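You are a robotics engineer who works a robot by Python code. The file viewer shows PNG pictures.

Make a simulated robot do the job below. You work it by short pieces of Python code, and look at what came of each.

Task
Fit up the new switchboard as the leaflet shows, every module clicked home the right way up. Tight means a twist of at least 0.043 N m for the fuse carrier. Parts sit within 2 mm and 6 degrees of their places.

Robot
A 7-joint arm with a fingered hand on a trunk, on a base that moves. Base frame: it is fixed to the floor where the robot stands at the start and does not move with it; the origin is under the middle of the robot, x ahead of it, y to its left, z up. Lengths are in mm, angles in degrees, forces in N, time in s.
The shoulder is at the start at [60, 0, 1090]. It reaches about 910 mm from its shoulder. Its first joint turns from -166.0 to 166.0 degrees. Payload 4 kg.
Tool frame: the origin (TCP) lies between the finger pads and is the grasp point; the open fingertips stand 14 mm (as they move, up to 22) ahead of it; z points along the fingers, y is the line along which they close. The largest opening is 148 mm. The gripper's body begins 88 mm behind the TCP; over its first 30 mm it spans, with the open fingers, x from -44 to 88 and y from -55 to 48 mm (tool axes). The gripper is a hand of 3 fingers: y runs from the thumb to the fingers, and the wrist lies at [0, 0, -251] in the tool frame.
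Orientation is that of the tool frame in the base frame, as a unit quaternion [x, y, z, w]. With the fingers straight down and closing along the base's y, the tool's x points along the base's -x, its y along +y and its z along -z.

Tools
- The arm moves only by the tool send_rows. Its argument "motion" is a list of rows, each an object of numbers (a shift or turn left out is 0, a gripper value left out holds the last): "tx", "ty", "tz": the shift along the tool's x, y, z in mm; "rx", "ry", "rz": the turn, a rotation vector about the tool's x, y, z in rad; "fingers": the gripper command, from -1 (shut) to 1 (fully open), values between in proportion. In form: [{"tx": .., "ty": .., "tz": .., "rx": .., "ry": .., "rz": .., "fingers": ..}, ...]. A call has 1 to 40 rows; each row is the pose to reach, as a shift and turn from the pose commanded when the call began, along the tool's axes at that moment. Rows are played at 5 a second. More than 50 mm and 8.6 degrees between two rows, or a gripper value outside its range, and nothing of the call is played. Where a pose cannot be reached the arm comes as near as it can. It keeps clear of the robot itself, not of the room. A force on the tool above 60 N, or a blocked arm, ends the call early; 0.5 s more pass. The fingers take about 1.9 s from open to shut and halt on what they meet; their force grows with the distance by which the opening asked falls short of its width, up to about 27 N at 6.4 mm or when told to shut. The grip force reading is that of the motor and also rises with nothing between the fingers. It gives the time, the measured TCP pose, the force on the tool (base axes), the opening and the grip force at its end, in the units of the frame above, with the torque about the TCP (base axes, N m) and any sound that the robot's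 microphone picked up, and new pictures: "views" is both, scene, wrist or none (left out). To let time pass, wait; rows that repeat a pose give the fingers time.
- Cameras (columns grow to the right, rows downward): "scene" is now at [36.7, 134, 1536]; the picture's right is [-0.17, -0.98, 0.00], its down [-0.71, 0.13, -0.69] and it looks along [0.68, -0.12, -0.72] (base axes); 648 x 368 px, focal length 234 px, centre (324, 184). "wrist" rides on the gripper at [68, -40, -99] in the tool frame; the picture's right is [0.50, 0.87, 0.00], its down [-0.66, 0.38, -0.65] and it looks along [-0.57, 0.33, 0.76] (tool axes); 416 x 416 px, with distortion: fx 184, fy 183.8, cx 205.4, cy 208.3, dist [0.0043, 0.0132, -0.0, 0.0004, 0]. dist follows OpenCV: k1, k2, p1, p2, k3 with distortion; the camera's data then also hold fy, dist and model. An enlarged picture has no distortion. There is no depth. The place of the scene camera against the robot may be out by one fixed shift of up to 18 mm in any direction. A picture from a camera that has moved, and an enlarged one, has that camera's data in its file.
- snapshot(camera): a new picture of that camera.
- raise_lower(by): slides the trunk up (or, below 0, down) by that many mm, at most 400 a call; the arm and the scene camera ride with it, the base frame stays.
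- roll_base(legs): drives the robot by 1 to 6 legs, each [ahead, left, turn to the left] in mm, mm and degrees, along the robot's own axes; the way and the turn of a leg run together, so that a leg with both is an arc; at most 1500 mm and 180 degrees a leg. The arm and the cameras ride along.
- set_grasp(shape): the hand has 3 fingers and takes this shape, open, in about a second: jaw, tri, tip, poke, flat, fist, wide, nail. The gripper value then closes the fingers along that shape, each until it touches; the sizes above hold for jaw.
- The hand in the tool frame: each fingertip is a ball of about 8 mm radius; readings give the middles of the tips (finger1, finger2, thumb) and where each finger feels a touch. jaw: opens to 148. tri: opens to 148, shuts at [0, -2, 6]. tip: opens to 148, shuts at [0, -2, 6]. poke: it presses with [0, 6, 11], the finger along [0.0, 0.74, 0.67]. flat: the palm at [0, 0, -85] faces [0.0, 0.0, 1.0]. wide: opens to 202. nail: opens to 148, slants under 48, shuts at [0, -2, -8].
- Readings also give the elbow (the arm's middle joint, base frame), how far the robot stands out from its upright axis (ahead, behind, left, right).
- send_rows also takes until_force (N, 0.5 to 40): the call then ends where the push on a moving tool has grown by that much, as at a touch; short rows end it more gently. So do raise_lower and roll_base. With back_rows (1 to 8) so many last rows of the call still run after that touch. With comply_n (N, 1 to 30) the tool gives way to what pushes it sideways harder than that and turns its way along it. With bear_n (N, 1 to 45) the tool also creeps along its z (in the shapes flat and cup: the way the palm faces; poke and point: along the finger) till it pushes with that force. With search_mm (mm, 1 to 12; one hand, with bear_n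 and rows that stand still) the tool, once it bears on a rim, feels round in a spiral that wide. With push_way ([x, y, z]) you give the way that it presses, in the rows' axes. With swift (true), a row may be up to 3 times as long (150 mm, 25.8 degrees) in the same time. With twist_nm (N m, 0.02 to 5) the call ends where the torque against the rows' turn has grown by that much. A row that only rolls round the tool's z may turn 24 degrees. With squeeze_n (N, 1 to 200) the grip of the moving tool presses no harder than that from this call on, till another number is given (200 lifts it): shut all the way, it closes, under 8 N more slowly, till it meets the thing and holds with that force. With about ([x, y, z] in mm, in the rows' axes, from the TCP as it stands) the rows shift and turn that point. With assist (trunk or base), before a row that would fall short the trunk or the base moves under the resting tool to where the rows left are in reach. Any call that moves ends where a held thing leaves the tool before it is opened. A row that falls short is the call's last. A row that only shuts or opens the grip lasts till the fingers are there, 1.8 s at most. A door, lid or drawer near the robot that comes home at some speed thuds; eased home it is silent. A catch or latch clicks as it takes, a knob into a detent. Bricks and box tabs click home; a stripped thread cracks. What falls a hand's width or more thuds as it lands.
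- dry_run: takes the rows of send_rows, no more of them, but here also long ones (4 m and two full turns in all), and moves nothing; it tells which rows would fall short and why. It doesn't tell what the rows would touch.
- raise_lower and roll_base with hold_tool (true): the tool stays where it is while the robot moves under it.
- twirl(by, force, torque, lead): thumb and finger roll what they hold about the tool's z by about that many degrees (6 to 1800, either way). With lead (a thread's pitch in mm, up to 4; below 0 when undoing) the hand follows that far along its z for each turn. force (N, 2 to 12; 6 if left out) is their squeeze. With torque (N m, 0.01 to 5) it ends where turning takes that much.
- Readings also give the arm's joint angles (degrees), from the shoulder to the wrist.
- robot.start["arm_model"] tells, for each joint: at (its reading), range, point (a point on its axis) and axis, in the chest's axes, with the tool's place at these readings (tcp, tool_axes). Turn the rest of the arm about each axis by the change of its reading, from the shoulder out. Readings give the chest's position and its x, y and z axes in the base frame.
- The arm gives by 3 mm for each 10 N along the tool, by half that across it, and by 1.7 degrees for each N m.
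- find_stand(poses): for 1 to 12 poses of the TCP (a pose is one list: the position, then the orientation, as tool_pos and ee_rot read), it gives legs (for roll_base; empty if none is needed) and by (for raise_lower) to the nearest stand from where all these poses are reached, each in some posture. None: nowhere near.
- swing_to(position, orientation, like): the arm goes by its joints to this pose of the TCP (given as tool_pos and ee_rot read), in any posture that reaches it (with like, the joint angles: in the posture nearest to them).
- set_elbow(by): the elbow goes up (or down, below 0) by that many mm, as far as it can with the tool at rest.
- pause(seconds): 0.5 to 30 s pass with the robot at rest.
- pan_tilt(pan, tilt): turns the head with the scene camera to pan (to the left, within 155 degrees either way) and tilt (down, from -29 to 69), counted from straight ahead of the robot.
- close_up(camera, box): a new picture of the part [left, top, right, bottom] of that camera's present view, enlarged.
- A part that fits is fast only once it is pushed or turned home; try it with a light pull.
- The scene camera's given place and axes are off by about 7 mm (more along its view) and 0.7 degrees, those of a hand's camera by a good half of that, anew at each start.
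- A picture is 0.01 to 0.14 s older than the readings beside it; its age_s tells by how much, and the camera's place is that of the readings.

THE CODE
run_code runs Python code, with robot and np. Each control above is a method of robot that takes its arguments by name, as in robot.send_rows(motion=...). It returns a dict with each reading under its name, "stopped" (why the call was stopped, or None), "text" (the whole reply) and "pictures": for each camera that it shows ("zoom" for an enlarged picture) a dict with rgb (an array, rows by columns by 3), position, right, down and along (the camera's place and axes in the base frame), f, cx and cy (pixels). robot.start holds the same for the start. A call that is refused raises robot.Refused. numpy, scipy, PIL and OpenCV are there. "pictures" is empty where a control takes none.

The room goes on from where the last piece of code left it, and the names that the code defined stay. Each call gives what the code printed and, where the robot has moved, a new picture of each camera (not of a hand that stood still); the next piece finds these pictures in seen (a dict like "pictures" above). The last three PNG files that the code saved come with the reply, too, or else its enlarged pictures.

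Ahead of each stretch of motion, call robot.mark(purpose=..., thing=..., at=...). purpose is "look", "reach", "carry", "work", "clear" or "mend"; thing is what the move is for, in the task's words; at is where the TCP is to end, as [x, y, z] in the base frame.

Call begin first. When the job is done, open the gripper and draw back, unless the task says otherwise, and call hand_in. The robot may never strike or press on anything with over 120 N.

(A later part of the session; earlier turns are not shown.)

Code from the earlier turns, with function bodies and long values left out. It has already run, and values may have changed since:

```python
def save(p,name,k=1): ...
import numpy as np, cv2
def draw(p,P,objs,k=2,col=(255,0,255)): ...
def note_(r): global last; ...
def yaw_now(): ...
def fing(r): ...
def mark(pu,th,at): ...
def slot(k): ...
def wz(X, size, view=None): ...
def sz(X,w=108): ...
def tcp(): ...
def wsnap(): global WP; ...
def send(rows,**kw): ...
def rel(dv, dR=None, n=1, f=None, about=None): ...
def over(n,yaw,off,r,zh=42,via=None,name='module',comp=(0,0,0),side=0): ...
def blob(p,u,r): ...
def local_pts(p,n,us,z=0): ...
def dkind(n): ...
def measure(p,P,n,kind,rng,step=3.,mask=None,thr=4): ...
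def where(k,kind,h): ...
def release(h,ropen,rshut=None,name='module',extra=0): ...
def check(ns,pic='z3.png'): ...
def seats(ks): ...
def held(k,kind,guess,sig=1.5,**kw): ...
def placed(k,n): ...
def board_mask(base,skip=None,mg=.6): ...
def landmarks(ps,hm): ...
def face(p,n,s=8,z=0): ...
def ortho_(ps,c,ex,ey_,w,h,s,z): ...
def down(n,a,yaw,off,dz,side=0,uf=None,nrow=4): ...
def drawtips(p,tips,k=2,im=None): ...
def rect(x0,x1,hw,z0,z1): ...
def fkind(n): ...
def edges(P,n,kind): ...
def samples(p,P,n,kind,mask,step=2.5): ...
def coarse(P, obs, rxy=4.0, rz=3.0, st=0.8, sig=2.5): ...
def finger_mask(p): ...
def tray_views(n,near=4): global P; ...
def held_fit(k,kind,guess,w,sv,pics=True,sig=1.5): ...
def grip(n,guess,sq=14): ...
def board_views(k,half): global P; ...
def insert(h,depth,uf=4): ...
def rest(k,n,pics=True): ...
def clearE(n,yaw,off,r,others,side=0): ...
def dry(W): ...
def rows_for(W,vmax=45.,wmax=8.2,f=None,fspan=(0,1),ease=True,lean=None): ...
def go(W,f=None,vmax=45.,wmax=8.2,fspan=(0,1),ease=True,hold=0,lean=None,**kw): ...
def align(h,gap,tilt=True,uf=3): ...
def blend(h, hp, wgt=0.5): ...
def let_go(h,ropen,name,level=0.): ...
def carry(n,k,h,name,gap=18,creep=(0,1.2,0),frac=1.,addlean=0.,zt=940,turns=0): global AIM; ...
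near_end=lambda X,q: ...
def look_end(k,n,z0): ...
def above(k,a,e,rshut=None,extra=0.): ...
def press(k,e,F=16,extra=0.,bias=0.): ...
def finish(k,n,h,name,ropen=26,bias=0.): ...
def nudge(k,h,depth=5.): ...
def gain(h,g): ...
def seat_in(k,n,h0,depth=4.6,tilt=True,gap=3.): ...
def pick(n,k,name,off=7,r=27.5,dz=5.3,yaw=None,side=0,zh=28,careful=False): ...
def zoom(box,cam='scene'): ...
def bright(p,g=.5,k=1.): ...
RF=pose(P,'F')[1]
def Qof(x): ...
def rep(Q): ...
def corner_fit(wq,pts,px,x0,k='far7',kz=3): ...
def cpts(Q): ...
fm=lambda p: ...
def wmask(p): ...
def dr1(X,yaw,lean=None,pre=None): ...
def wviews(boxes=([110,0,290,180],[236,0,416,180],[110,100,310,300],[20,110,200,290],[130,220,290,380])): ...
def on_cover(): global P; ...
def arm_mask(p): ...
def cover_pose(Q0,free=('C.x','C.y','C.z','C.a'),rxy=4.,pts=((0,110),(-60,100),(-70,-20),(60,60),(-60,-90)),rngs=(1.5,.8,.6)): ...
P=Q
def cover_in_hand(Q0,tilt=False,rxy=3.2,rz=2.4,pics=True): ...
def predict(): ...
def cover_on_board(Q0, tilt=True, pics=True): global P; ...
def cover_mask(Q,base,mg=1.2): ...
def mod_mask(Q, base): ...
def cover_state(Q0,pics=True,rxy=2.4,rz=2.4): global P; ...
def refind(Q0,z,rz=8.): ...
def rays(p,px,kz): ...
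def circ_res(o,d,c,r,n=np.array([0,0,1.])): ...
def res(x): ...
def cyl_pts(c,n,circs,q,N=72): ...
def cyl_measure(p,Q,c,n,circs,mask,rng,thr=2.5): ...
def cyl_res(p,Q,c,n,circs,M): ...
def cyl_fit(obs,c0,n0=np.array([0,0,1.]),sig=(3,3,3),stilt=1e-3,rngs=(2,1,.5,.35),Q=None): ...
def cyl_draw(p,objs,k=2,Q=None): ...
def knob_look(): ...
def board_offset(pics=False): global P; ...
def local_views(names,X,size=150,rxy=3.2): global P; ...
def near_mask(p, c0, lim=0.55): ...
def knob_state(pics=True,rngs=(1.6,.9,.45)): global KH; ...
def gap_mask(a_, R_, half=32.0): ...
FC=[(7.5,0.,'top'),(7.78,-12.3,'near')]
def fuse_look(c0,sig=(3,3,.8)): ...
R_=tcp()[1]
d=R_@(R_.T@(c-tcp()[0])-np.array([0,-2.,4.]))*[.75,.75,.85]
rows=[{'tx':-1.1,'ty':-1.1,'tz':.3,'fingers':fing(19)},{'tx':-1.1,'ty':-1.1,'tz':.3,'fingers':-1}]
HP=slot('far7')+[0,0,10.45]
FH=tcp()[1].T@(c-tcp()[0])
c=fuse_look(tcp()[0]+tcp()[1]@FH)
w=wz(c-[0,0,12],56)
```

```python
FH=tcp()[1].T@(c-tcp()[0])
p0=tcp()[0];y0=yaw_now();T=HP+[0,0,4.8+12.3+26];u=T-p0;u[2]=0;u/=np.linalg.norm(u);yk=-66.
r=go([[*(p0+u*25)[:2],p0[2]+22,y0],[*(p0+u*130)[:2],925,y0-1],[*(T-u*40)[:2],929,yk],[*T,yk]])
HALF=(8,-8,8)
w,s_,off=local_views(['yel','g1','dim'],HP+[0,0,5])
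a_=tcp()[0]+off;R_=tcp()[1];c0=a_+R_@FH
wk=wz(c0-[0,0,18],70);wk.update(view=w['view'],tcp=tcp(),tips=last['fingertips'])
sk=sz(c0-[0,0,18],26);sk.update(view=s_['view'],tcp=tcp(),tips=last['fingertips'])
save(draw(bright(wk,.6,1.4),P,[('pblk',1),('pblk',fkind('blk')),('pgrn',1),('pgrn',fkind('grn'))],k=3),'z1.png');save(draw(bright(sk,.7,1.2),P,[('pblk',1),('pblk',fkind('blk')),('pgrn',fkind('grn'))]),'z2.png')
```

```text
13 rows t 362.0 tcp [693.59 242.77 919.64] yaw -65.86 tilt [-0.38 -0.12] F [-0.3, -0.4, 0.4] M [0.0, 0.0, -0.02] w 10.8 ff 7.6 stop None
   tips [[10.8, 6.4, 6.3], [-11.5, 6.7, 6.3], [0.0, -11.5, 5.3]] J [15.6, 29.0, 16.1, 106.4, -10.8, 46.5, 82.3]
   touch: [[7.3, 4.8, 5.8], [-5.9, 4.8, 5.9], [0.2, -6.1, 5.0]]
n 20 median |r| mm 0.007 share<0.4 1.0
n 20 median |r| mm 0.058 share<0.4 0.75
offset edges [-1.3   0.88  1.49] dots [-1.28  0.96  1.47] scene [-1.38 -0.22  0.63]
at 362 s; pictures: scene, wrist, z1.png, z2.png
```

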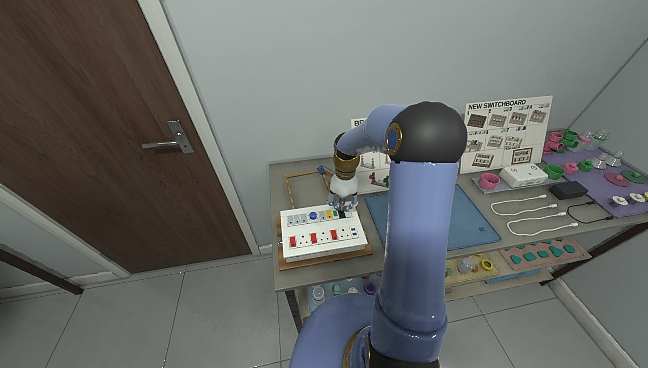

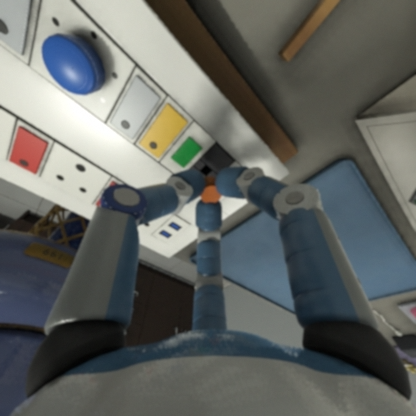

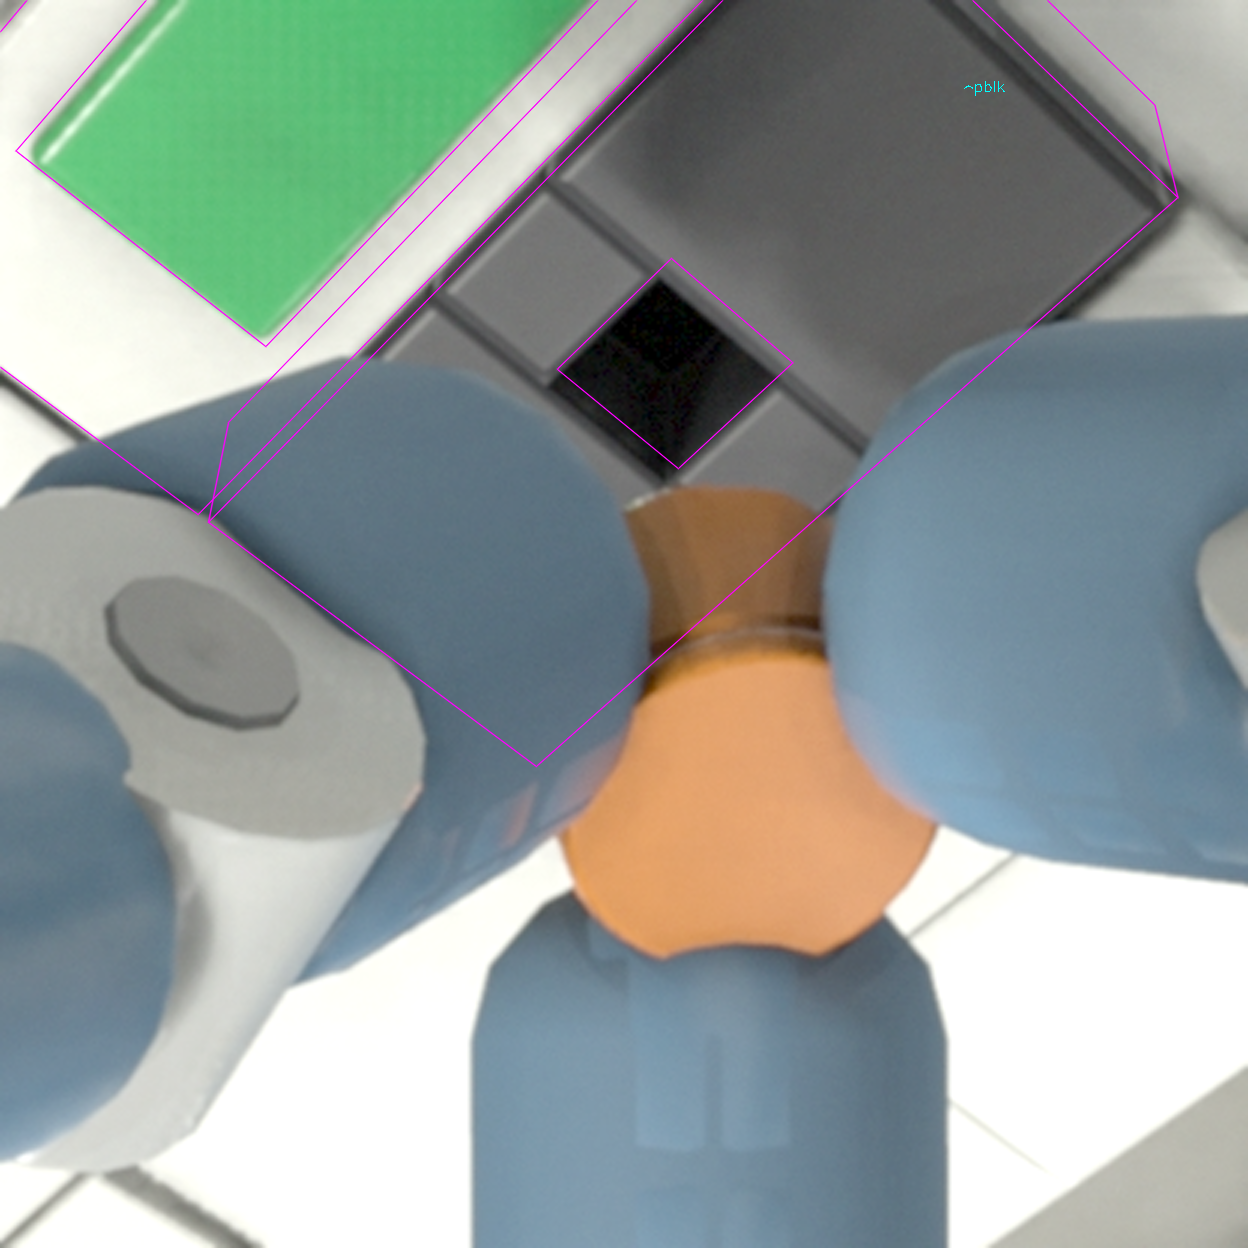

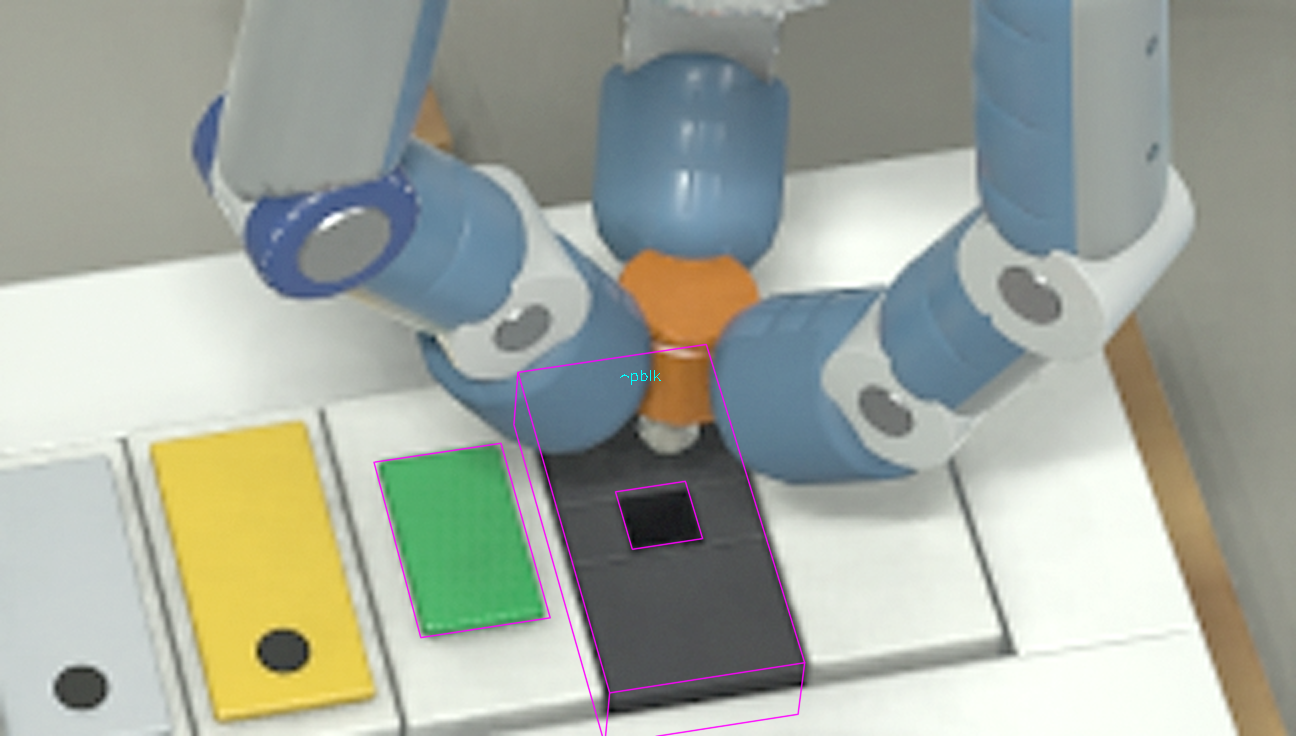

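```python
import inspect
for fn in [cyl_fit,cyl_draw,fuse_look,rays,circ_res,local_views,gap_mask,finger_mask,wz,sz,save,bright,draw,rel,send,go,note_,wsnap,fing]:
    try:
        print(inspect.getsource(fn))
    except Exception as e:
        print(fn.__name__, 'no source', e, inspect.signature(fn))
print(FC, FH, HP, tcp(), c0, R_, a_)
```

```text
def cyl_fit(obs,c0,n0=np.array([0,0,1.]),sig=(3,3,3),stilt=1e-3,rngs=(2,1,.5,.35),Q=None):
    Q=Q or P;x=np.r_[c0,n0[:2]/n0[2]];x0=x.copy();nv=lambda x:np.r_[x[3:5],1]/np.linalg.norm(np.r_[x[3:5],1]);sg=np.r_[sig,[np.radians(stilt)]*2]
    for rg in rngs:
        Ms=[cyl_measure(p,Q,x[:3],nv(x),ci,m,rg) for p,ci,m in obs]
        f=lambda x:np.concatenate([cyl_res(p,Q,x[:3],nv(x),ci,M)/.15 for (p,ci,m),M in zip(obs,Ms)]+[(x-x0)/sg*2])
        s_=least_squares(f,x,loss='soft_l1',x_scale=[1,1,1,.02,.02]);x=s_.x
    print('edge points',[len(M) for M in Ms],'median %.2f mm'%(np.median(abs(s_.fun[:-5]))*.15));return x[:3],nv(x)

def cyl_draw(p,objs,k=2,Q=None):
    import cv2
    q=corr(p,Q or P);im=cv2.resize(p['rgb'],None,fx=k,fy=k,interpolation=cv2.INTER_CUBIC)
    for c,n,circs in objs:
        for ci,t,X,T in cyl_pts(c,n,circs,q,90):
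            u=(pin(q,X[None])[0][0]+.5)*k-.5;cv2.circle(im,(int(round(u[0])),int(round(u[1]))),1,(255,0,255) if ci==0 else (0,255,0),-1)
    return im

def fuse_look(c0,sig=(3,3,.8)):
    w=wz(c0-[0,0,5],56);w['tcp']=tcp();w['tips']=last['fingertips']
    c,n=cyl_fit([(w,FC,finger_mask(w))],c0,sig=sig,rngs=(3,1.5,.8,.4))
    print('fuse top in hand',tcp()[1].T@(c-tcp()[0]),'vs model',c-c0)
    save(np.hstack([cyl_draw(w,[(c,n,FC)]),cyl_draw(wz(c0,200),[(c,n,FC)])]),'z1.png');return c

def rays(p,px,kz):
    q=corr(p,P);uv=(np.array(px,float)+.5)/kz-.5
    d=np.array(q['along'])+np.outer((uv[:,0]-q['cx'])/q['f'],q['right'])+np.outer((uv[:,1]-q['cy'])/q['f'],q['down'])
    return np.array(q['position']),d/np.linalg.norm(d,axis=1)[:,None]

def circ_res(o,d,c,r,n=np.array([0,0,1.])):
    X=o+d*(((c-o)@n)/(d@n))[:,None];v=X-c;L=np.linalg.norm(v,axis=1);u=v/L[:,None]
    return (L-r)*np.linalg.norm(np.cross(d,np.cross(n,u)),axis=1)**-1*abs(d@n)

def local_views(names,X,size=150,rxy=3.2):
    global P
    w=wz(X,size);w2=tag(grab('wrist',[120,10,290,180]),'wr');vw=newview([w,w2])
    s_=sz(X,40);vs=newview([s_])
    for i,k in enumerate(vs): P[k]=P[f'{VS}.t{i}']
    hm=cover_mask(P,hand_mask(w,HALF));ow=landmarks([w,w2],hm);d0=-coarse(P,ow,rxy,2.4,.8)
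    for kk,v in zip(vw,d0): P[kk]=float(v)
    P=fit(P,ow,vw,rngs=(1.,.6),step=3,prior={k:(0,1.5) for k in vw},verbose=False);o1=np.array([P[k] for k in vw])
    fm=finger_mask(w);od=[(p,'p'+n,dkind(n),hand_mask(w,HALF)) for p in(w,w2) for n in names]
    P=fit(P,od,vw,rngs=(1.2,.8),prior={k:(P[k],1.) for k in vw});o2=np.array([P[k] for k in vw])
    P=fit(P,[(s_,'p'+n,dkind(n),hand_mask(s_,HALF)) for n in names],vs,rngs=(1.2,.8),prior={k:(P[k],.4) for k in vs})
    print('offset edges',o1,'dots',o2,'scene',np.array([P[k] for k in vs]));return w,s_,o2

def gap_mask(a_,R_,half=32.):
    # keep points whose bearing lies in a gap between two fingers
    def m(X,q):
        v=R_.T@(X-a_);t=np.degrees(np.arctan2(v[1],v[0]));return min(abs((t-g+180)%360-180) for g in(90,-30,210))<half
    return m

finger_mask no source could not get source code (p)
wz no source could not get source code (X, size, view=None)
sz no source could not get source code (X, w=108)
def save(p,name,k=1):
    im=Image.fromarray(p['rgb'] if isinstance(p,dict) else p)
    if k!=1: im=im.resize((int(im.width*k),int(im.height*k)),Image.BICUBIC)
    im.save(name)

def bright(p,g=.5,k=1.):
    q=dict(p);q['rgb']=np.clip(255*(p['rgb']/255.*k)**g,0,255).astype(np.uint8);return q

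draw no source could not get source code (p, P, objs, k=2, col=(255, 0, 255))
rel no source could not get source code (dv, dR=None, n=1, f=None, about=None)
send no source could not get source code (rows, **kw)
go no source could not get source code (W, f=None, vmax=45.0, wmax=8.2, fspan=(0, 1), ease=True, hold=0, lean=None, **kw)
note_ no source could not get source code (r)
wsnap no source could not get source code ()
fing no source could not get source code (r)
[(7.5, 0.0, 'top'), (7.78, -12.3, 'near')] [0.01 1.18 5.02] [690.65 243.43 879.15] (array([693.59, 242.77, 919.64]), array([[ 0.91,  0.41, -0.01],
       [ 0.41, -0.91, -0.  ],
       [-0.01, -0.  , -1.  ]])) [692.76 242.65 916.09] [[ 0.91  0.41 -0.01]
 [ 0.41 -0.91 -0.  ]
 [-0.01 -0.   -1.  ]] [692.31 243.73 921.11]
at 362 s; pictures: none, as the robot has not moved
```

```python
print(wk['rgb'].shape, sk['rgb'].shape, wk['position'], sk['position'], wk['f'], sk['f'])
save(bright(wk,.7),'z1.png',3);save(bright(sk,.7),'z2.png',2)
print(last['fingertips'])
```

```text
(416, 416, 3) (368, 648, 3) [ 740.5  307.  1018.4] [ 203.6  310.8 1537.9] 1092.6 3737.9
[[10.8, 6.4, 6.3], [-11.5, 6.7, 6.3], [0.0, -11.5, 5.3]]
at 362 s; pictures: z1.png, z2.png
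```

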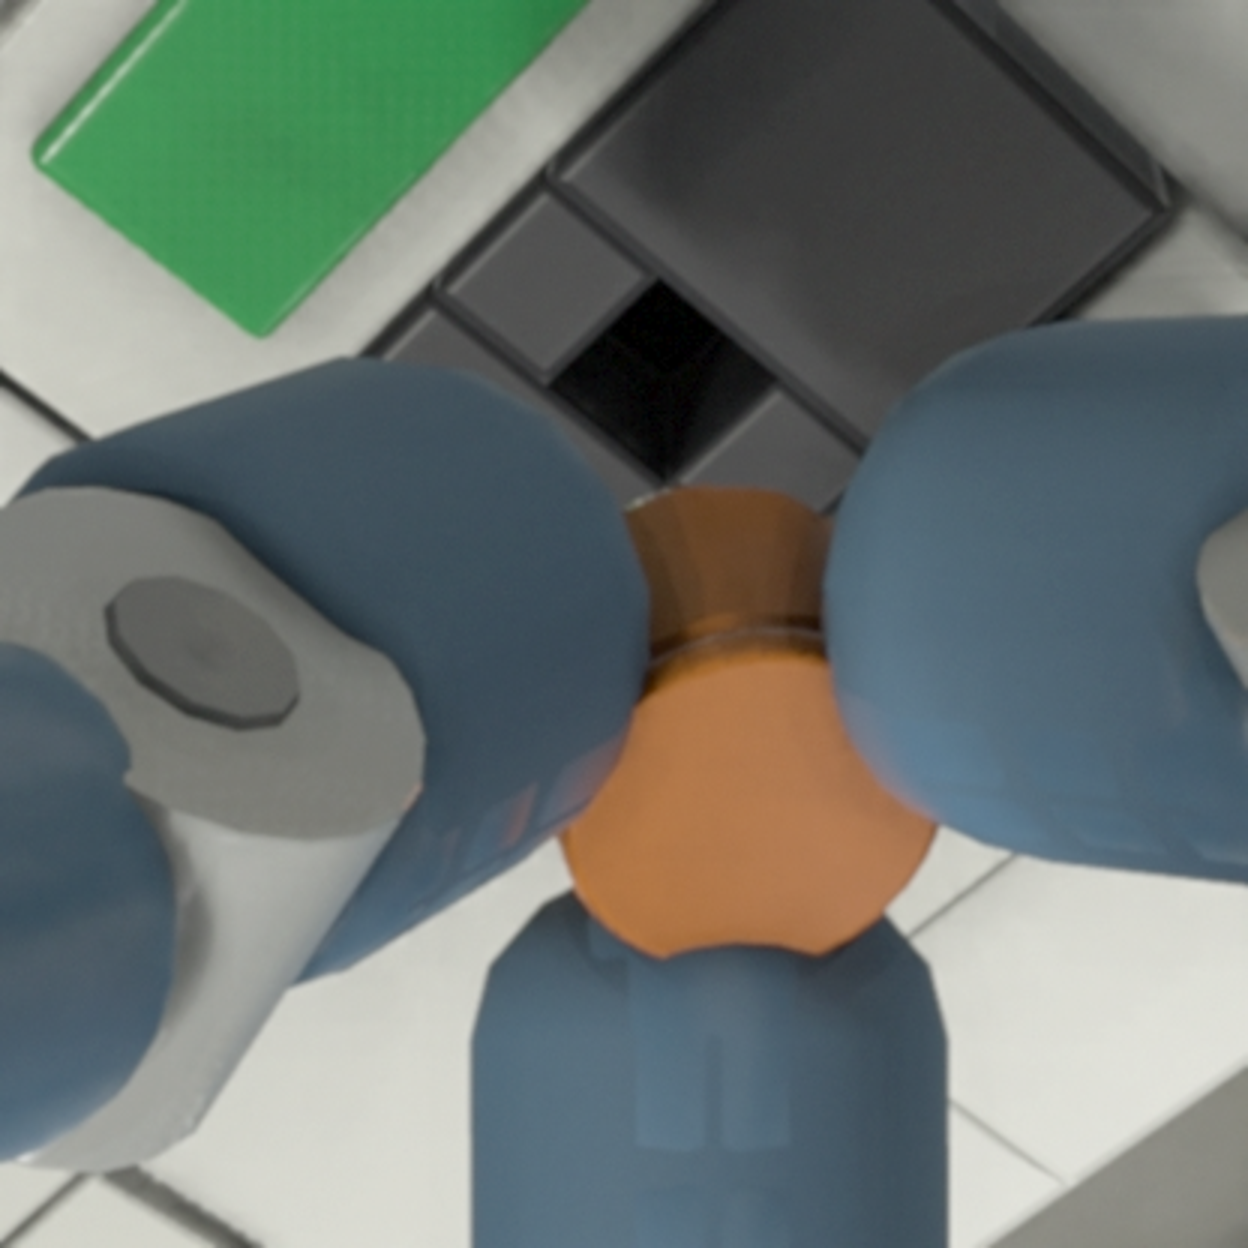

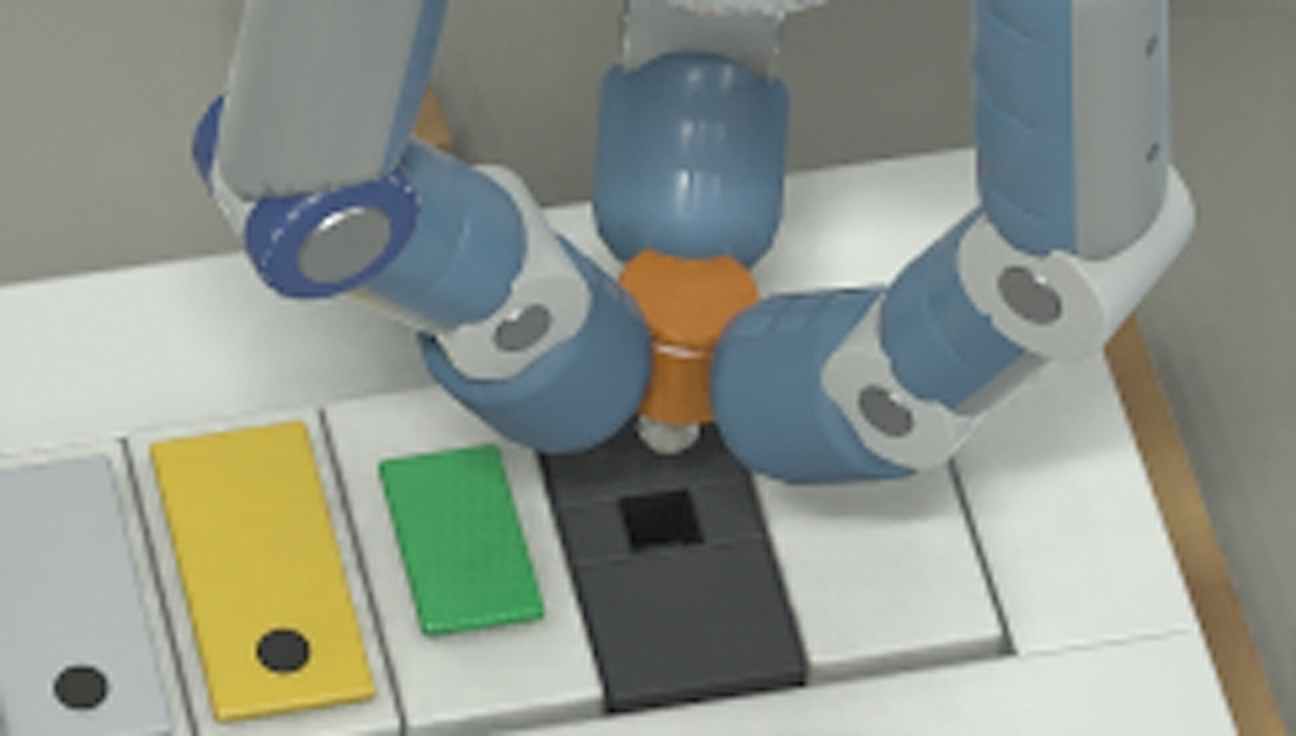

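```python
from scipy.optimize import least_squares
SC=[(7.5,0,'far'),(7.78,-12.3,'near')]
for st in (1e-3,8):
    c,n=cyl_fit([(wk,FC,finger_mask(wk)),(sk,SC,gap_mask(a_,R_))],c0,-R_[:,2],stilt=st,rngs=(1.5,1,.6,.4))
    print(st,c,n,'in hand',R_.T@(c-a_),R_.T@n)
allc=FC+[(3.3,-21,'near')]
i1=cyl_draw(bright(wk,.7),[(c,n,allc)],k=3);i2=cyl_draw(bright(sk,.7),[(c,n,[(7.5,0,'top'),(7.78,-12.3,'near'),(3.3,-21,'near')])],k=6)
save(i1[380:1050,450:1050],'z1.png',1.5);save(i2[650:1750,1650:2500],'z2.png')
```

```text
edge points [21, 31] median 0.13 mm
0.001 [692.63 242.49 915.64] [0.01 0.   1.  ] in hand [-0.18  1.27  5.47] [ 0.  0. -1.]
edge points [21, 33] median 0.06 mm
8 [693.28 242.19 915.62] [ 0.14 -0.07  0.99] in hand [0.29 1.81 5.49] [ 0.09  0.12 -0.99]
at 362 s; pictures: z1.png, z2.png
```

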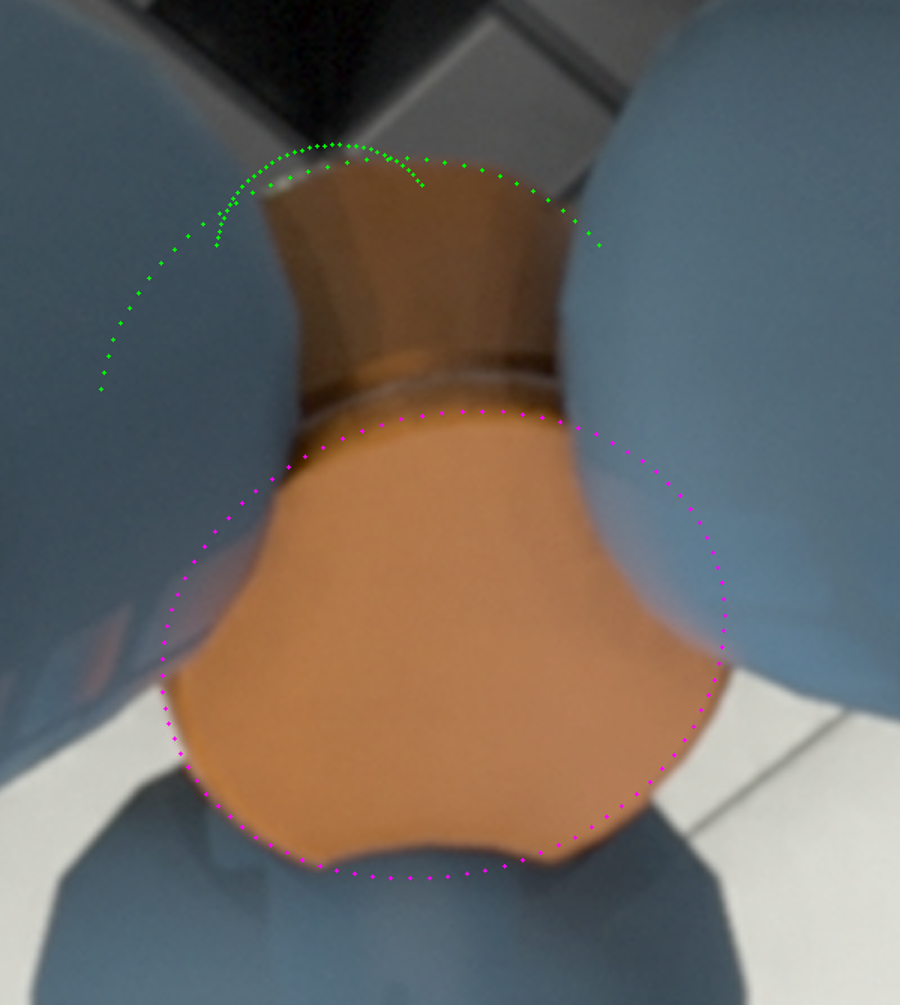

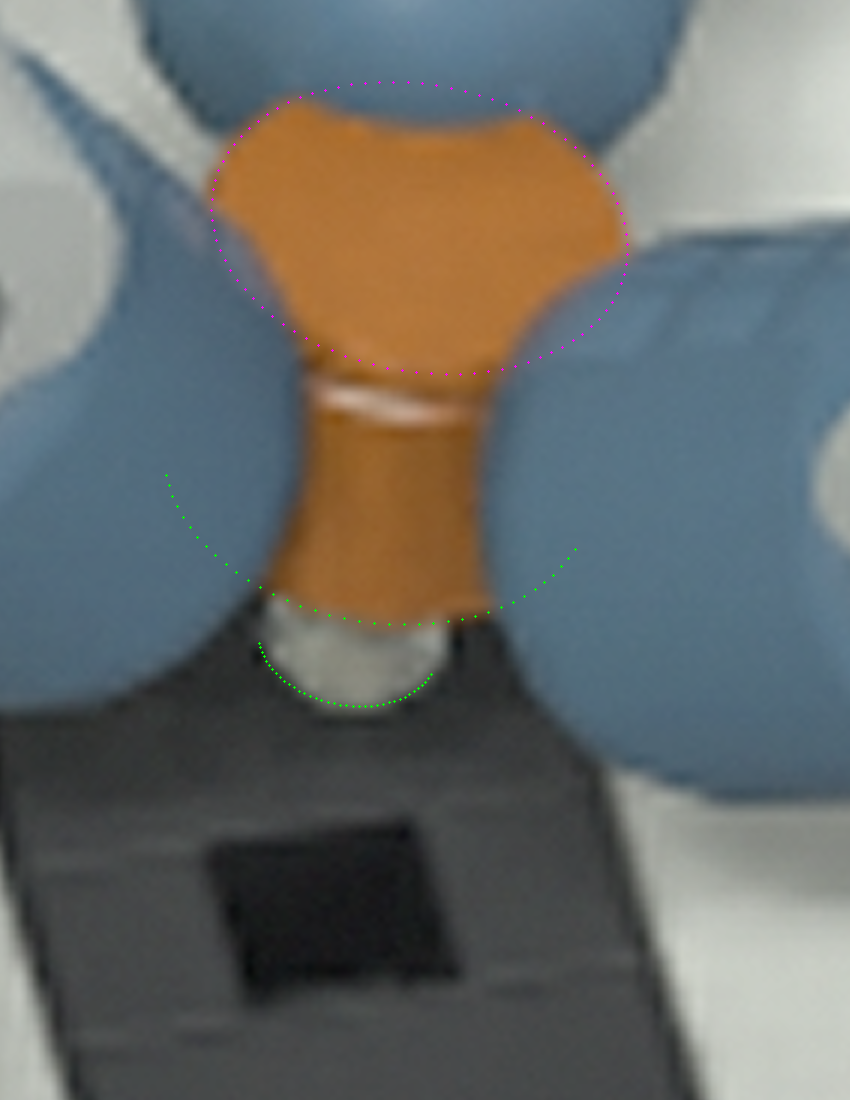

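```python
def shank_mask(X,q): return True
best=[]
for r_s,L in [(3.3,21),(3.5,21),(3.5,21.3),(3.5,22),(3.4,21.5),(3.6,20.8)]:
    c2,n2=cyl_fit([(wk,FC,finger_mask(wk)),(sk,SC,gap_mask(a_,R_)),(sk,[(r_s,-L,'near')],None)],c,n,stilt=8,rngs=(.8,.6,.4))
    print(r_s,L,c2,n2,'tip',c2-n2*L)
# hole corners
hw=np.array([(660,281),(777,390),(666,482),(551,383)],float)
o,d=rays(wk,hw,3);Xw=o+d*((HP[2]-o[2])/d[:,2])[:,None];print('wrist',(Xw-HP)@RF,(Xw.mean(0)-HP)@RF)
hs=(np.array([(207,845),(412,820),(462,978),(250,1002)],float)+[1650,650])
o,d=rays(sk,hs,6);Xs=o+d*((HP[2]-o[2])/d[:,2])[:,None];print('scene',(Xs-HP)@RF,(Xs.mean(0)-HP)@RF)
```

```text
edge points [21, 33, 30] median 0.08 mm
3.3 21 [693.21 242.21 915.62] [ 0.12 -0.06  0.99] tip [690.6  243.45 894.82]
edge points [21, 33, 30] median 0.10 mm
3.5 21 [693.12 242.24 915.62] [ 0.1  -0.06  0.99] tip [690.93 243.41 894.77]
edge points [21, 34, 30] median 0.10 mm
3.5 21.3 [693.05 242.28 915.62] [ 0.09 -0.05  0.99] tip [691.21 243.35 894.43]
edge points [19, 33, 30] median 0.12 mm
3.5 22 [692.83 242.36 915.69] [ 0.05 -0.04  1.  ] tip [691.81 243.22 893.73]
edge points [21, 34, 30] median 0.10 mm
3.4 21.5 [693.04 242.29 915.62] [ 0.08 -0.05  1.  ] tip [691.24 243.34 894.22]
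edge points [21, 33, 30] median 0.10 mm
3.6 20.8 [693.14 242.23 915.62] [ 0.11 -0.06  0.99] tip [690.89 243.42 894.98]
wrist [[ 2.79  3.67  0.  ]
 [ 2.43 -4.4   0.  ]
 [-4.96 -4.    0.  ]
 [-4.75  3.8   0.  ]] [-1.12 -0.23  0.  ]
scene [[ 3.19  3.89  0.  ]
 [ 2.93 -3.86  0.  ]
 [-4.43 -3.95  0.  ]
 [-4.07  4.    0.  ]] [-0.59  0.02  0.  ]
at 362 s; pictures: none, as the robot has not moved
```

```python
from scipy.spatial.transform import Rotation as Rot
HH=HP+RF@np.array([-.7,-.1,0])
c,n=cyl_fit([(wk,FC,finger_mask(wk)),(sk,SC,gap_mask(a_,R_)),(sk,[(3.4,-21,'near')],None)],c,n,stilt=8,rngs=(.8,.6,.4))
tip=c-n*21
def rows_about(pivot,target,rv,N,a,R,f=None):
    out=[]
    for i in range(1,N+1):
        s=i/N;s=s*s*(3-2*s) if N>2 else s
        pn=pivot+(target-pivot)*s+Rot.from_rotvec(rv*s).as_matrix()@(a-pivot)
        t=R.T@(pn-a);r=R.T@(rv*s)
        d=dict(tx=t[0],ty=t[1],tz=t[2],rx=r[0],ry=r[1],rz=r[2]);d={k:float(v) for k,v in d.items()}
        if f is not None: d['fingers']=float(f)
        out.append(d)
    return out,pn
ax=np.cross(n,[0,0,1.]);rv=ax/np.linalg.norm(ax)*np.arcsin(np.linalg.norm(ax));print(np.degrees(rv))
rows,pn=rows_about(tip,HH+[0,0,3.],rv,5,a_,R_)
print(pn, robot.dry_run(motion=rows)['text'][:300])
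CH=R_.T@(c-a_);NH=R_.T@n
mark('carry','fuse carrier',pn+(tcp()[0]-a_))
r=send(rows,until_force=4)
print(r['stopped'],tcp())
def fuse_state(CH,NH):
    w,s_,off=local_views(['yel','g1','dim'],HP+[0,0,5])
    a,R=tcp();a=a+off
    c=a+R@CH;n=R@NH
    wk=wz(c-[0,0,8],56);wk['view']=w['view'];wk['tcp']=tcp();wk['tips']=last['fingertips']
    return w,s_,off,wk,a,R,c,n
print(w.keys(),wk.keys(),sk.keys(),wk['view'],w['view'],sk['view'],s_['view'])
```

```text
edge points [21, 33, 30] median 0.09 mm
[-3.26 -6.52  0.  ]
[688.51 245.01 908.42] every row is in reach
fingertips at the last pose, as now bent (base frame): [[703.0, 241.0, 905.0], [682.0, 232.0, 904.0], [684.0, 254.0, 904.0]]
5 rows t 363.3 tcp [687.95 245.23 909.38] yaw -66.33 tilt [ 6.3  -3.18] F [-0.7, 0.7, 0.3] M [-0.02, -0.06, 0.05] w 10.9 ff 7.7 stop None
   tips [[10.8, 6.4, 6.3], [-11.4, 6.9, 6.2], [0.1, -11.5, 5.8]] J [10.4, 26.1, 12.4, 113.7, -16.6, 36.3, 90.1]
   touch: [[7.9, 5.5, 6.3], [-6.3, 5.3, 5.9], [0.0, -7.1, 5.7]]
None (array([687.95, 245.23, 909.38]), array([[ 0.91,  0.4 ,  0.11],
       [ 0.41, -0.91, -0.06],
       [ 0.08,  0.1 , -0.99]]))
dict_keys(['position', 'right', 'down', 'along', 'f', 'cx', 'cy', 'age_s', 'rgb', 'tcp', 'cam', 'view', 'tips', '_d', '_g']) dict_keys(['position', 'right', 'down', 'along', 'f', 'cx', 'cy', 'age_s', 'rgb', 'tcp', 'cam', 'view', 'tips', '_s']) dict_keys(['position', 'right', 'down', 'along', 'f', 'cx', 'cy', 'age_s', 'rgb', 'cam', 'view', 'tcp', 'tips', '_s']) n292 n292 n293 n293
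at 363 s; pictures: scene, wrist
```

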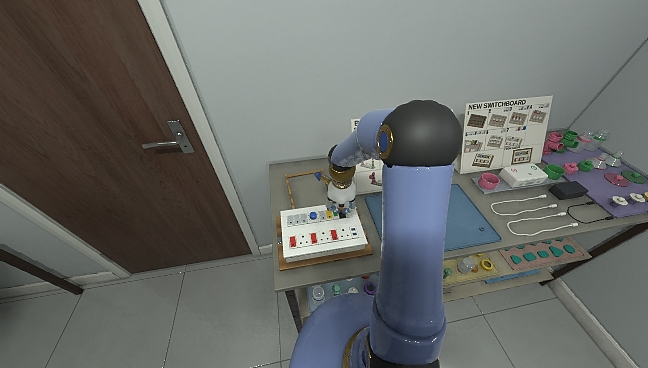

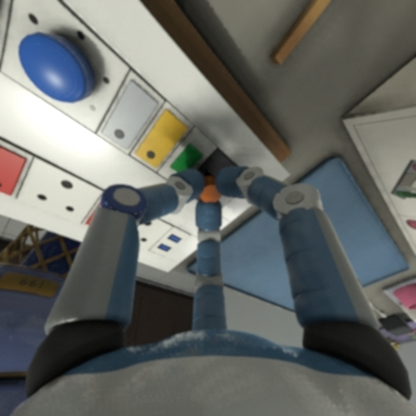

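```python
def fuse_state(CH,NH,shank=True,stilt=5,sig=(2,2,1.5)):
    global wk,sk,a_,R_
    w,s_,off=local_views(['yel','g1','dim'],HP+[0,0,5])
    a_,R_=tcp();a_=a_+off
    c=a_+R_@CH;n=R_@NH
    wk=wz(c-[0,0,8],64);wk['view']=w['view'];wk['tcp']=tcp();wk['tips']=last['fingertips']
    sk=sz(c-[0,0,10],40);sk['view']=s_['view'];sk['tcp']=tcp();sk['tips']=last['fingertips']
    obs=[(wk,FC,finger_mask(wk)),(sk,SC,gap_mask(a_,R_))]+([(sk,[(3.4,-21,'near')],None)] if shank else [])
    c2,n2=cyl_fit(obs,c,n,sig=sig,stilt=stilt,rngs=(1.2,.8,.6,.4))
    print('top',c2,'axis',n2,'top-HH',c2-HH,'tip-HH',c2-n2*21-HH,'| in hand',R_.T@(c2-a_),R_.T@n2)
    ob=[(c2,n2,FC+[(3.4,-21,'near')]),(HH,np.array([0,0,1.]),[(4,0,'top')])]
    save(cyl_draw(bright(wk,.7),ob,k=2),'z1.png');save(cyl_draw(bright(sk,.7),ob,k=4)[300:1200,750:1850],'z2.png')
    return c2,n2
c,n=fuse_state(CH,NH)
```

```text
n 20 median |r| mm 0.013 share<0.4 1.0
n 20 median |r| mm 0.057 share<0.4 0.75
offset edges [-0.01  0.84  0.27] dots [-0.01  0.96  0.24] scene [-1.37 -0.17  0.63]
edge points [24, 32, 30] median 0.10 mm
top [689.88 245.06 904.95] axis [0.01 0.03 1.  ] top-HH [-0.1   1.86 25.8 ] tip-HH [-0.3   1.16  4.81] | in hand [0.94 1.36 4.92] [ 0.1   0.07 -0.99]
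at 363 s; pictures: z1.png, z2.png
```

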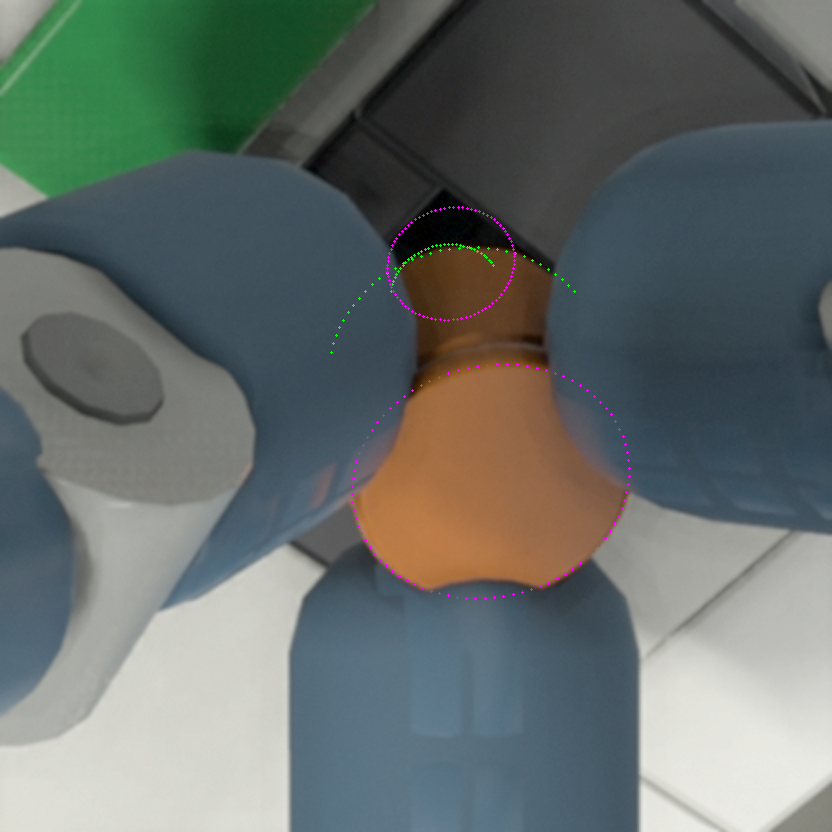

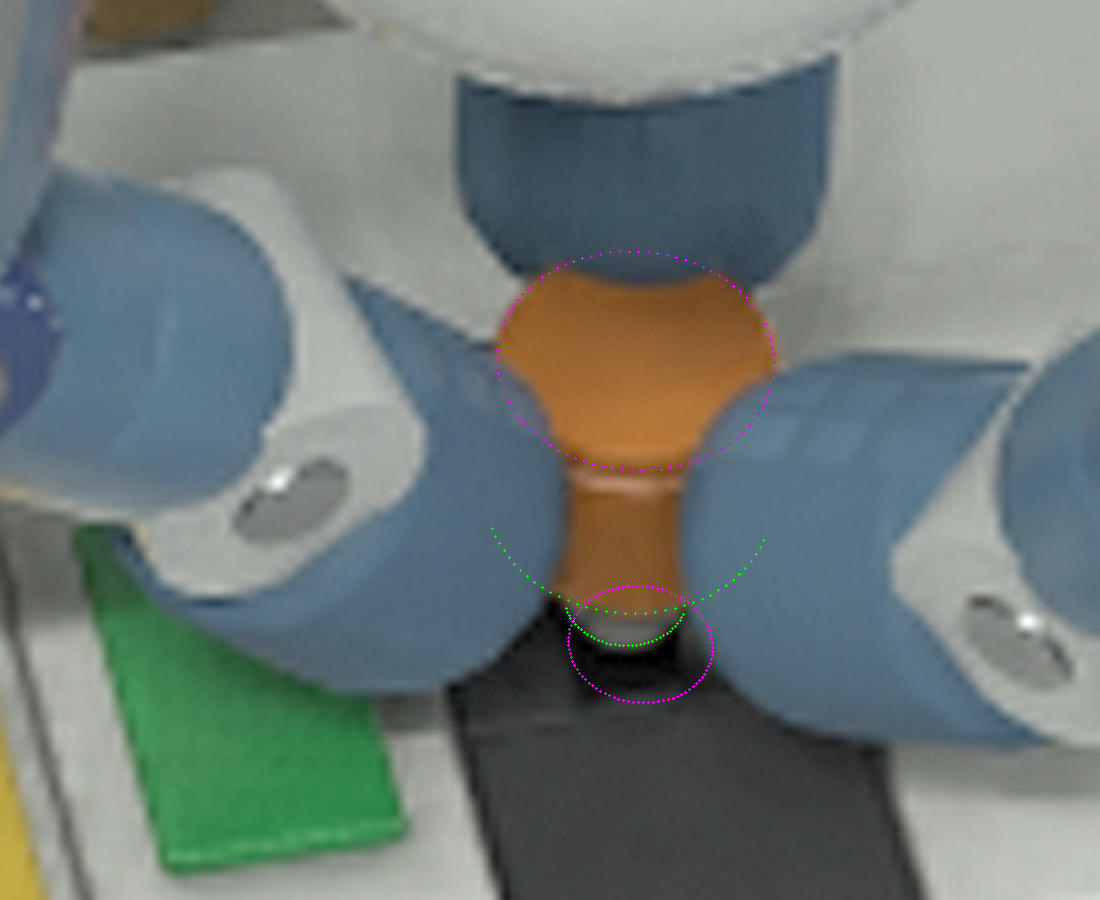

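```python
CH=R_.T@(c-a_);NH=R_.T@n
def shift_rows(L,R=None,f=None):
    R=tcp()[1] if R is None else R;out=[]
    for v in L:
        t=R.T@np.array(v,float);d=dict(tx=float(t[0]),ty=float(t[1]),tz=float(t[2]))
        if f is not None: d['fingers']=float(f)
        out.append(d)
    return out
L=[(.25,-1.,-1.),(.3,-1.3,-2.)]+[(.3,-1.3,-z) for z in (3,4,5,6,7,8,9,10)]
mark('carry','fuse carrier',tcp()[0]+L[-1])
r=send(shift_rows(L),until_force=3)
print(r['text'][:600])
c,n=fuse_state(CH,NH,shank=False,stilt=3)
```

```text
10 rows t 365.6 tcp [690.37 243.74 900.48] yaw -66.34 tilt [ 6.22 -3.3 ] F [-0.9, 0.7, -0.4] M [0.02, 0.02, 0.0] w 10.8 ff 8.4 stop None
   tips [[10.8, 6.4, 6.3], [-11.4, 6.9, 6.2], [0.1, -11.5, 5.8]] J [10.1, 27.3, 11.8, 113.8, -17.1, 35.0, 90.4]
   touch: [[6.4, 5.3, 5.6], [-6.3, 3.7, 5.8], [-0.2, -6.9, 6.2]]
t: 365.6
tool_pos: [689.1, 242.5, 899.3]
ee_rot: [0.977, 0.206, 0.047, 0.039]
contact_force: [-0.9, 0.7, -0.4]
moment: [0.02, 0.02, 0.0]
grip_width: 10.8
finger_force: 8.4
shape: tip
fingertips: [[10.8, 6.4, 6.3], [-11.4, 6.9, 6.2], [0.1, -11.5, 5.8]]
touch: [[6.4, 5.3, 5.6], [-6.3, 3.7, 5.8], [-0.2, -6.9, 6.2]]
joint angles: [10.1, 27.3, 11.8, 113.8, -17.1, 35.0, 90.4]
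elbow: [433.5, 193.7, 1375.6]
joints allow a turn about the tool's z of: [150.0, -300.0]
trunk travel left (down, up): [-527.0, 63.0]
robot x, y, heading: [191.8, 170.3, 10.4]
stands out: [573.0, 351.0, 325.0, 320.0]
chest posi
n 20 median |r| mm 0.005 share<0.4 1.0
n 20 median |r| mm 0.063 share<0.4 0.75
offset edges [-1.9   0.7  -0.19] dots [-1.89  0.85 -0.23] scene [-1.03 -0.17  0.88]
edge points [25, 32] median 0.08 mm
top [690.65 243.72 896.17] axis [0.03 0.04 1.  ] top-HH [ 0.67  0.52 17.02] tip-HH [ 0.07 -0.32 -3.96] | in hand [1.31 1.26 4.34] [ 0.12  0.07 -0.99]
at 366 s; pictures: scene, wrist, z1.png, z2.png
```

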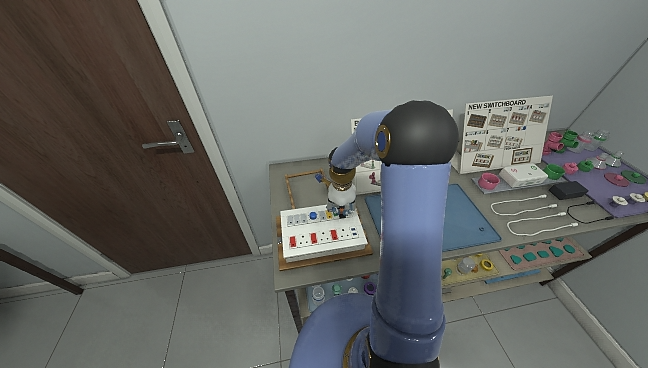

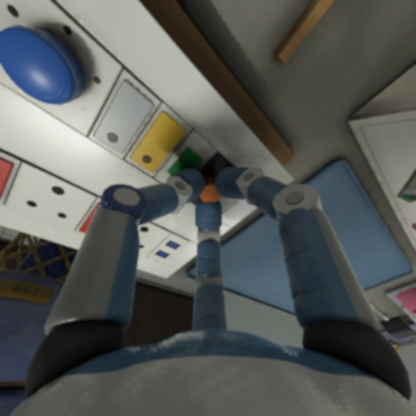

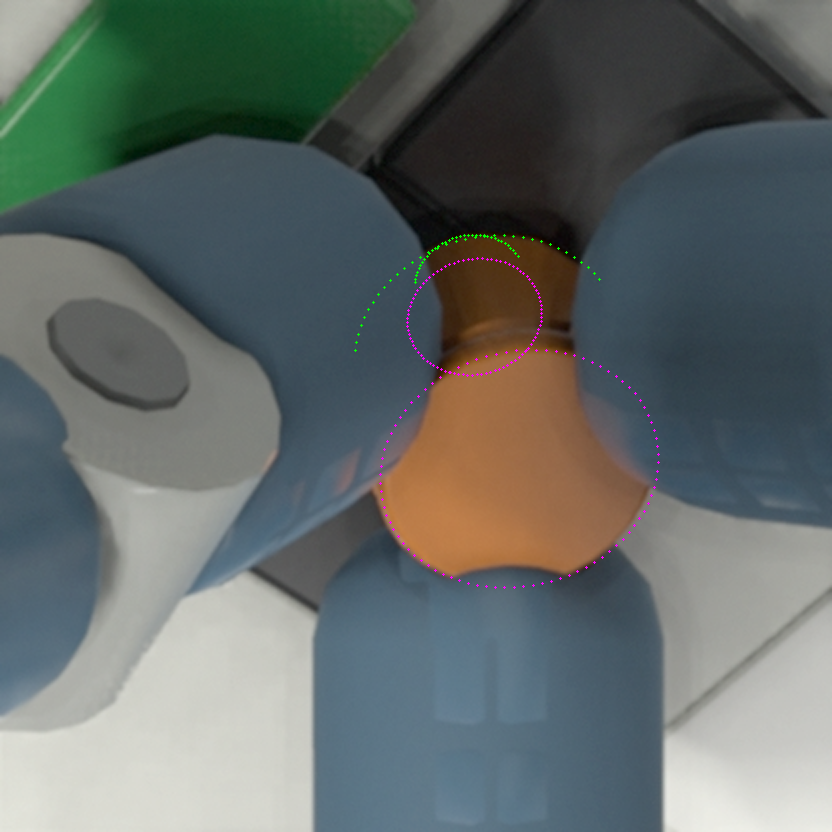

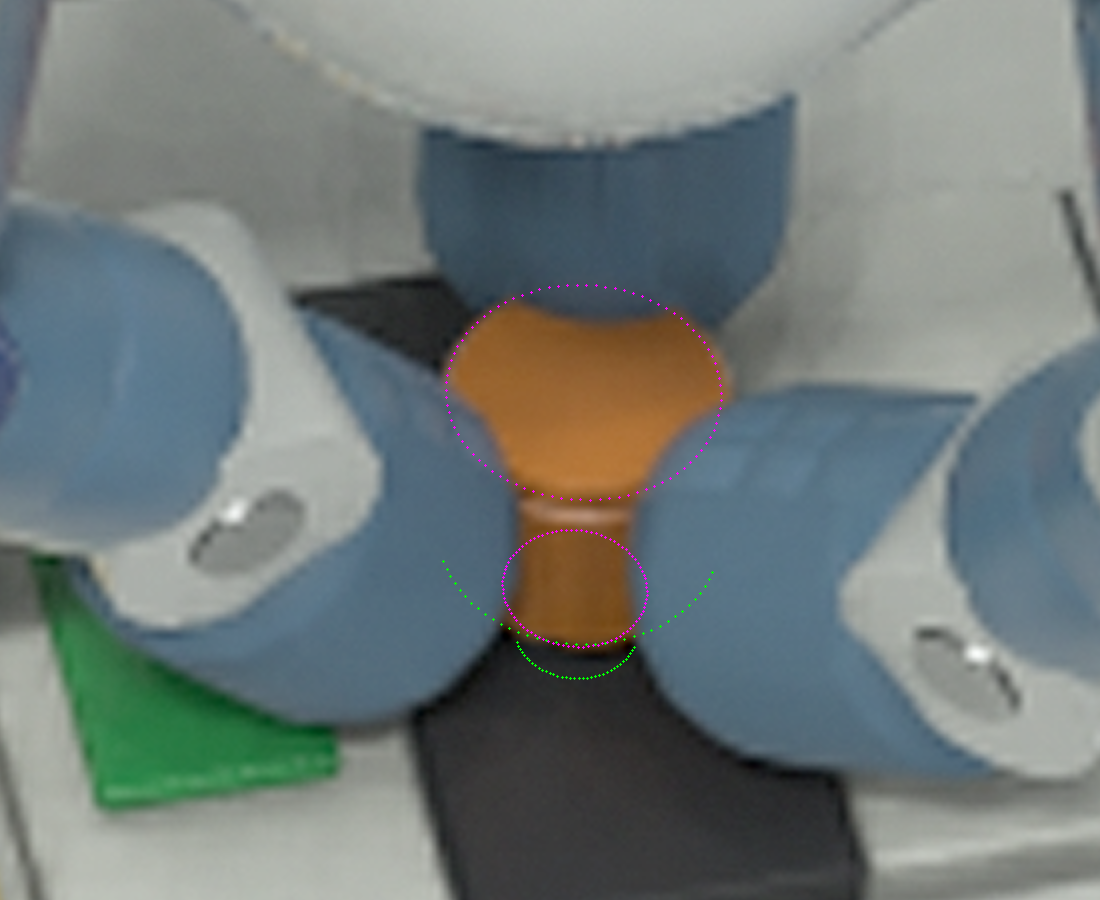

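```python
zt=R_[:,2];ax=np.cross(zt,[0,0,-1.]);rv=ax/np.linalg.norm(ax)*np.arcsin(np.linalg.norm(ax));print(np.degrees(rv))
piv=c-n*1.
rows,pn=rows_about(piv,np.r_[HH[:2],piv[2]-.5],rv,6,a_,R_)
print(pn,pn-HH)
mark('work','fuse carrier',pn+(tcp()[0]-a_))
r=send(rows,until_force=6)
CH=np.array([.6,1.3,4.8]);NH=np.array([0,0,-1.])
c,n=fuse_state(CH,NH,shank=False,stilt=5)
```

```text
[3.31 6.23 0.  ]
[688.4  243.81 899.99] [-1.57  0.61 20.84]
6 rows t 367.0 tcp [690.78 242.14 900.16] yaw -66.02 tilt [ 0.19 -0.1 ] F [-0.3, 2.7, 1.0] M [0.01, -0.03, 0.02] w 10.3 ff 8.5 stop None
   tips [[10.2, 5.8, 5.7], [-10.8, 6.8, 5.0], [-0.4, -13.0, 6.4]] J [15.2, 30.3, 15.3, 108.6, -11.4, 42.4, 83.0]
   touch: [[8.2, 5.2, 5.6], [-6.5, 4.5, 4.7], [-0.2, -7.3, 5.5]]
n 20 median |r| mm 0.014 share<0.4 1.0
n 20 median |r| mm 0.058 share<0.4 0.75
offset edges [-1.67  0.79  1.2 ] dots [-1.64  0.91  1.16] scene [-1.38 -0.12  0.62]
edge points [25, 31] median 0.05 mm
top [690.19 242.67 895.89] axis [ 0.07 -0.06  1.  ] top-HH [ 0.21 -0.53 16.74] tip-HH [-1.29  0.83 -4.16] | in hand [0.79 0.76 5.43] [ 0.04  0.09 -0.99]
at 367 s; pictures: scene, wrist, z1.png, z2.png
```

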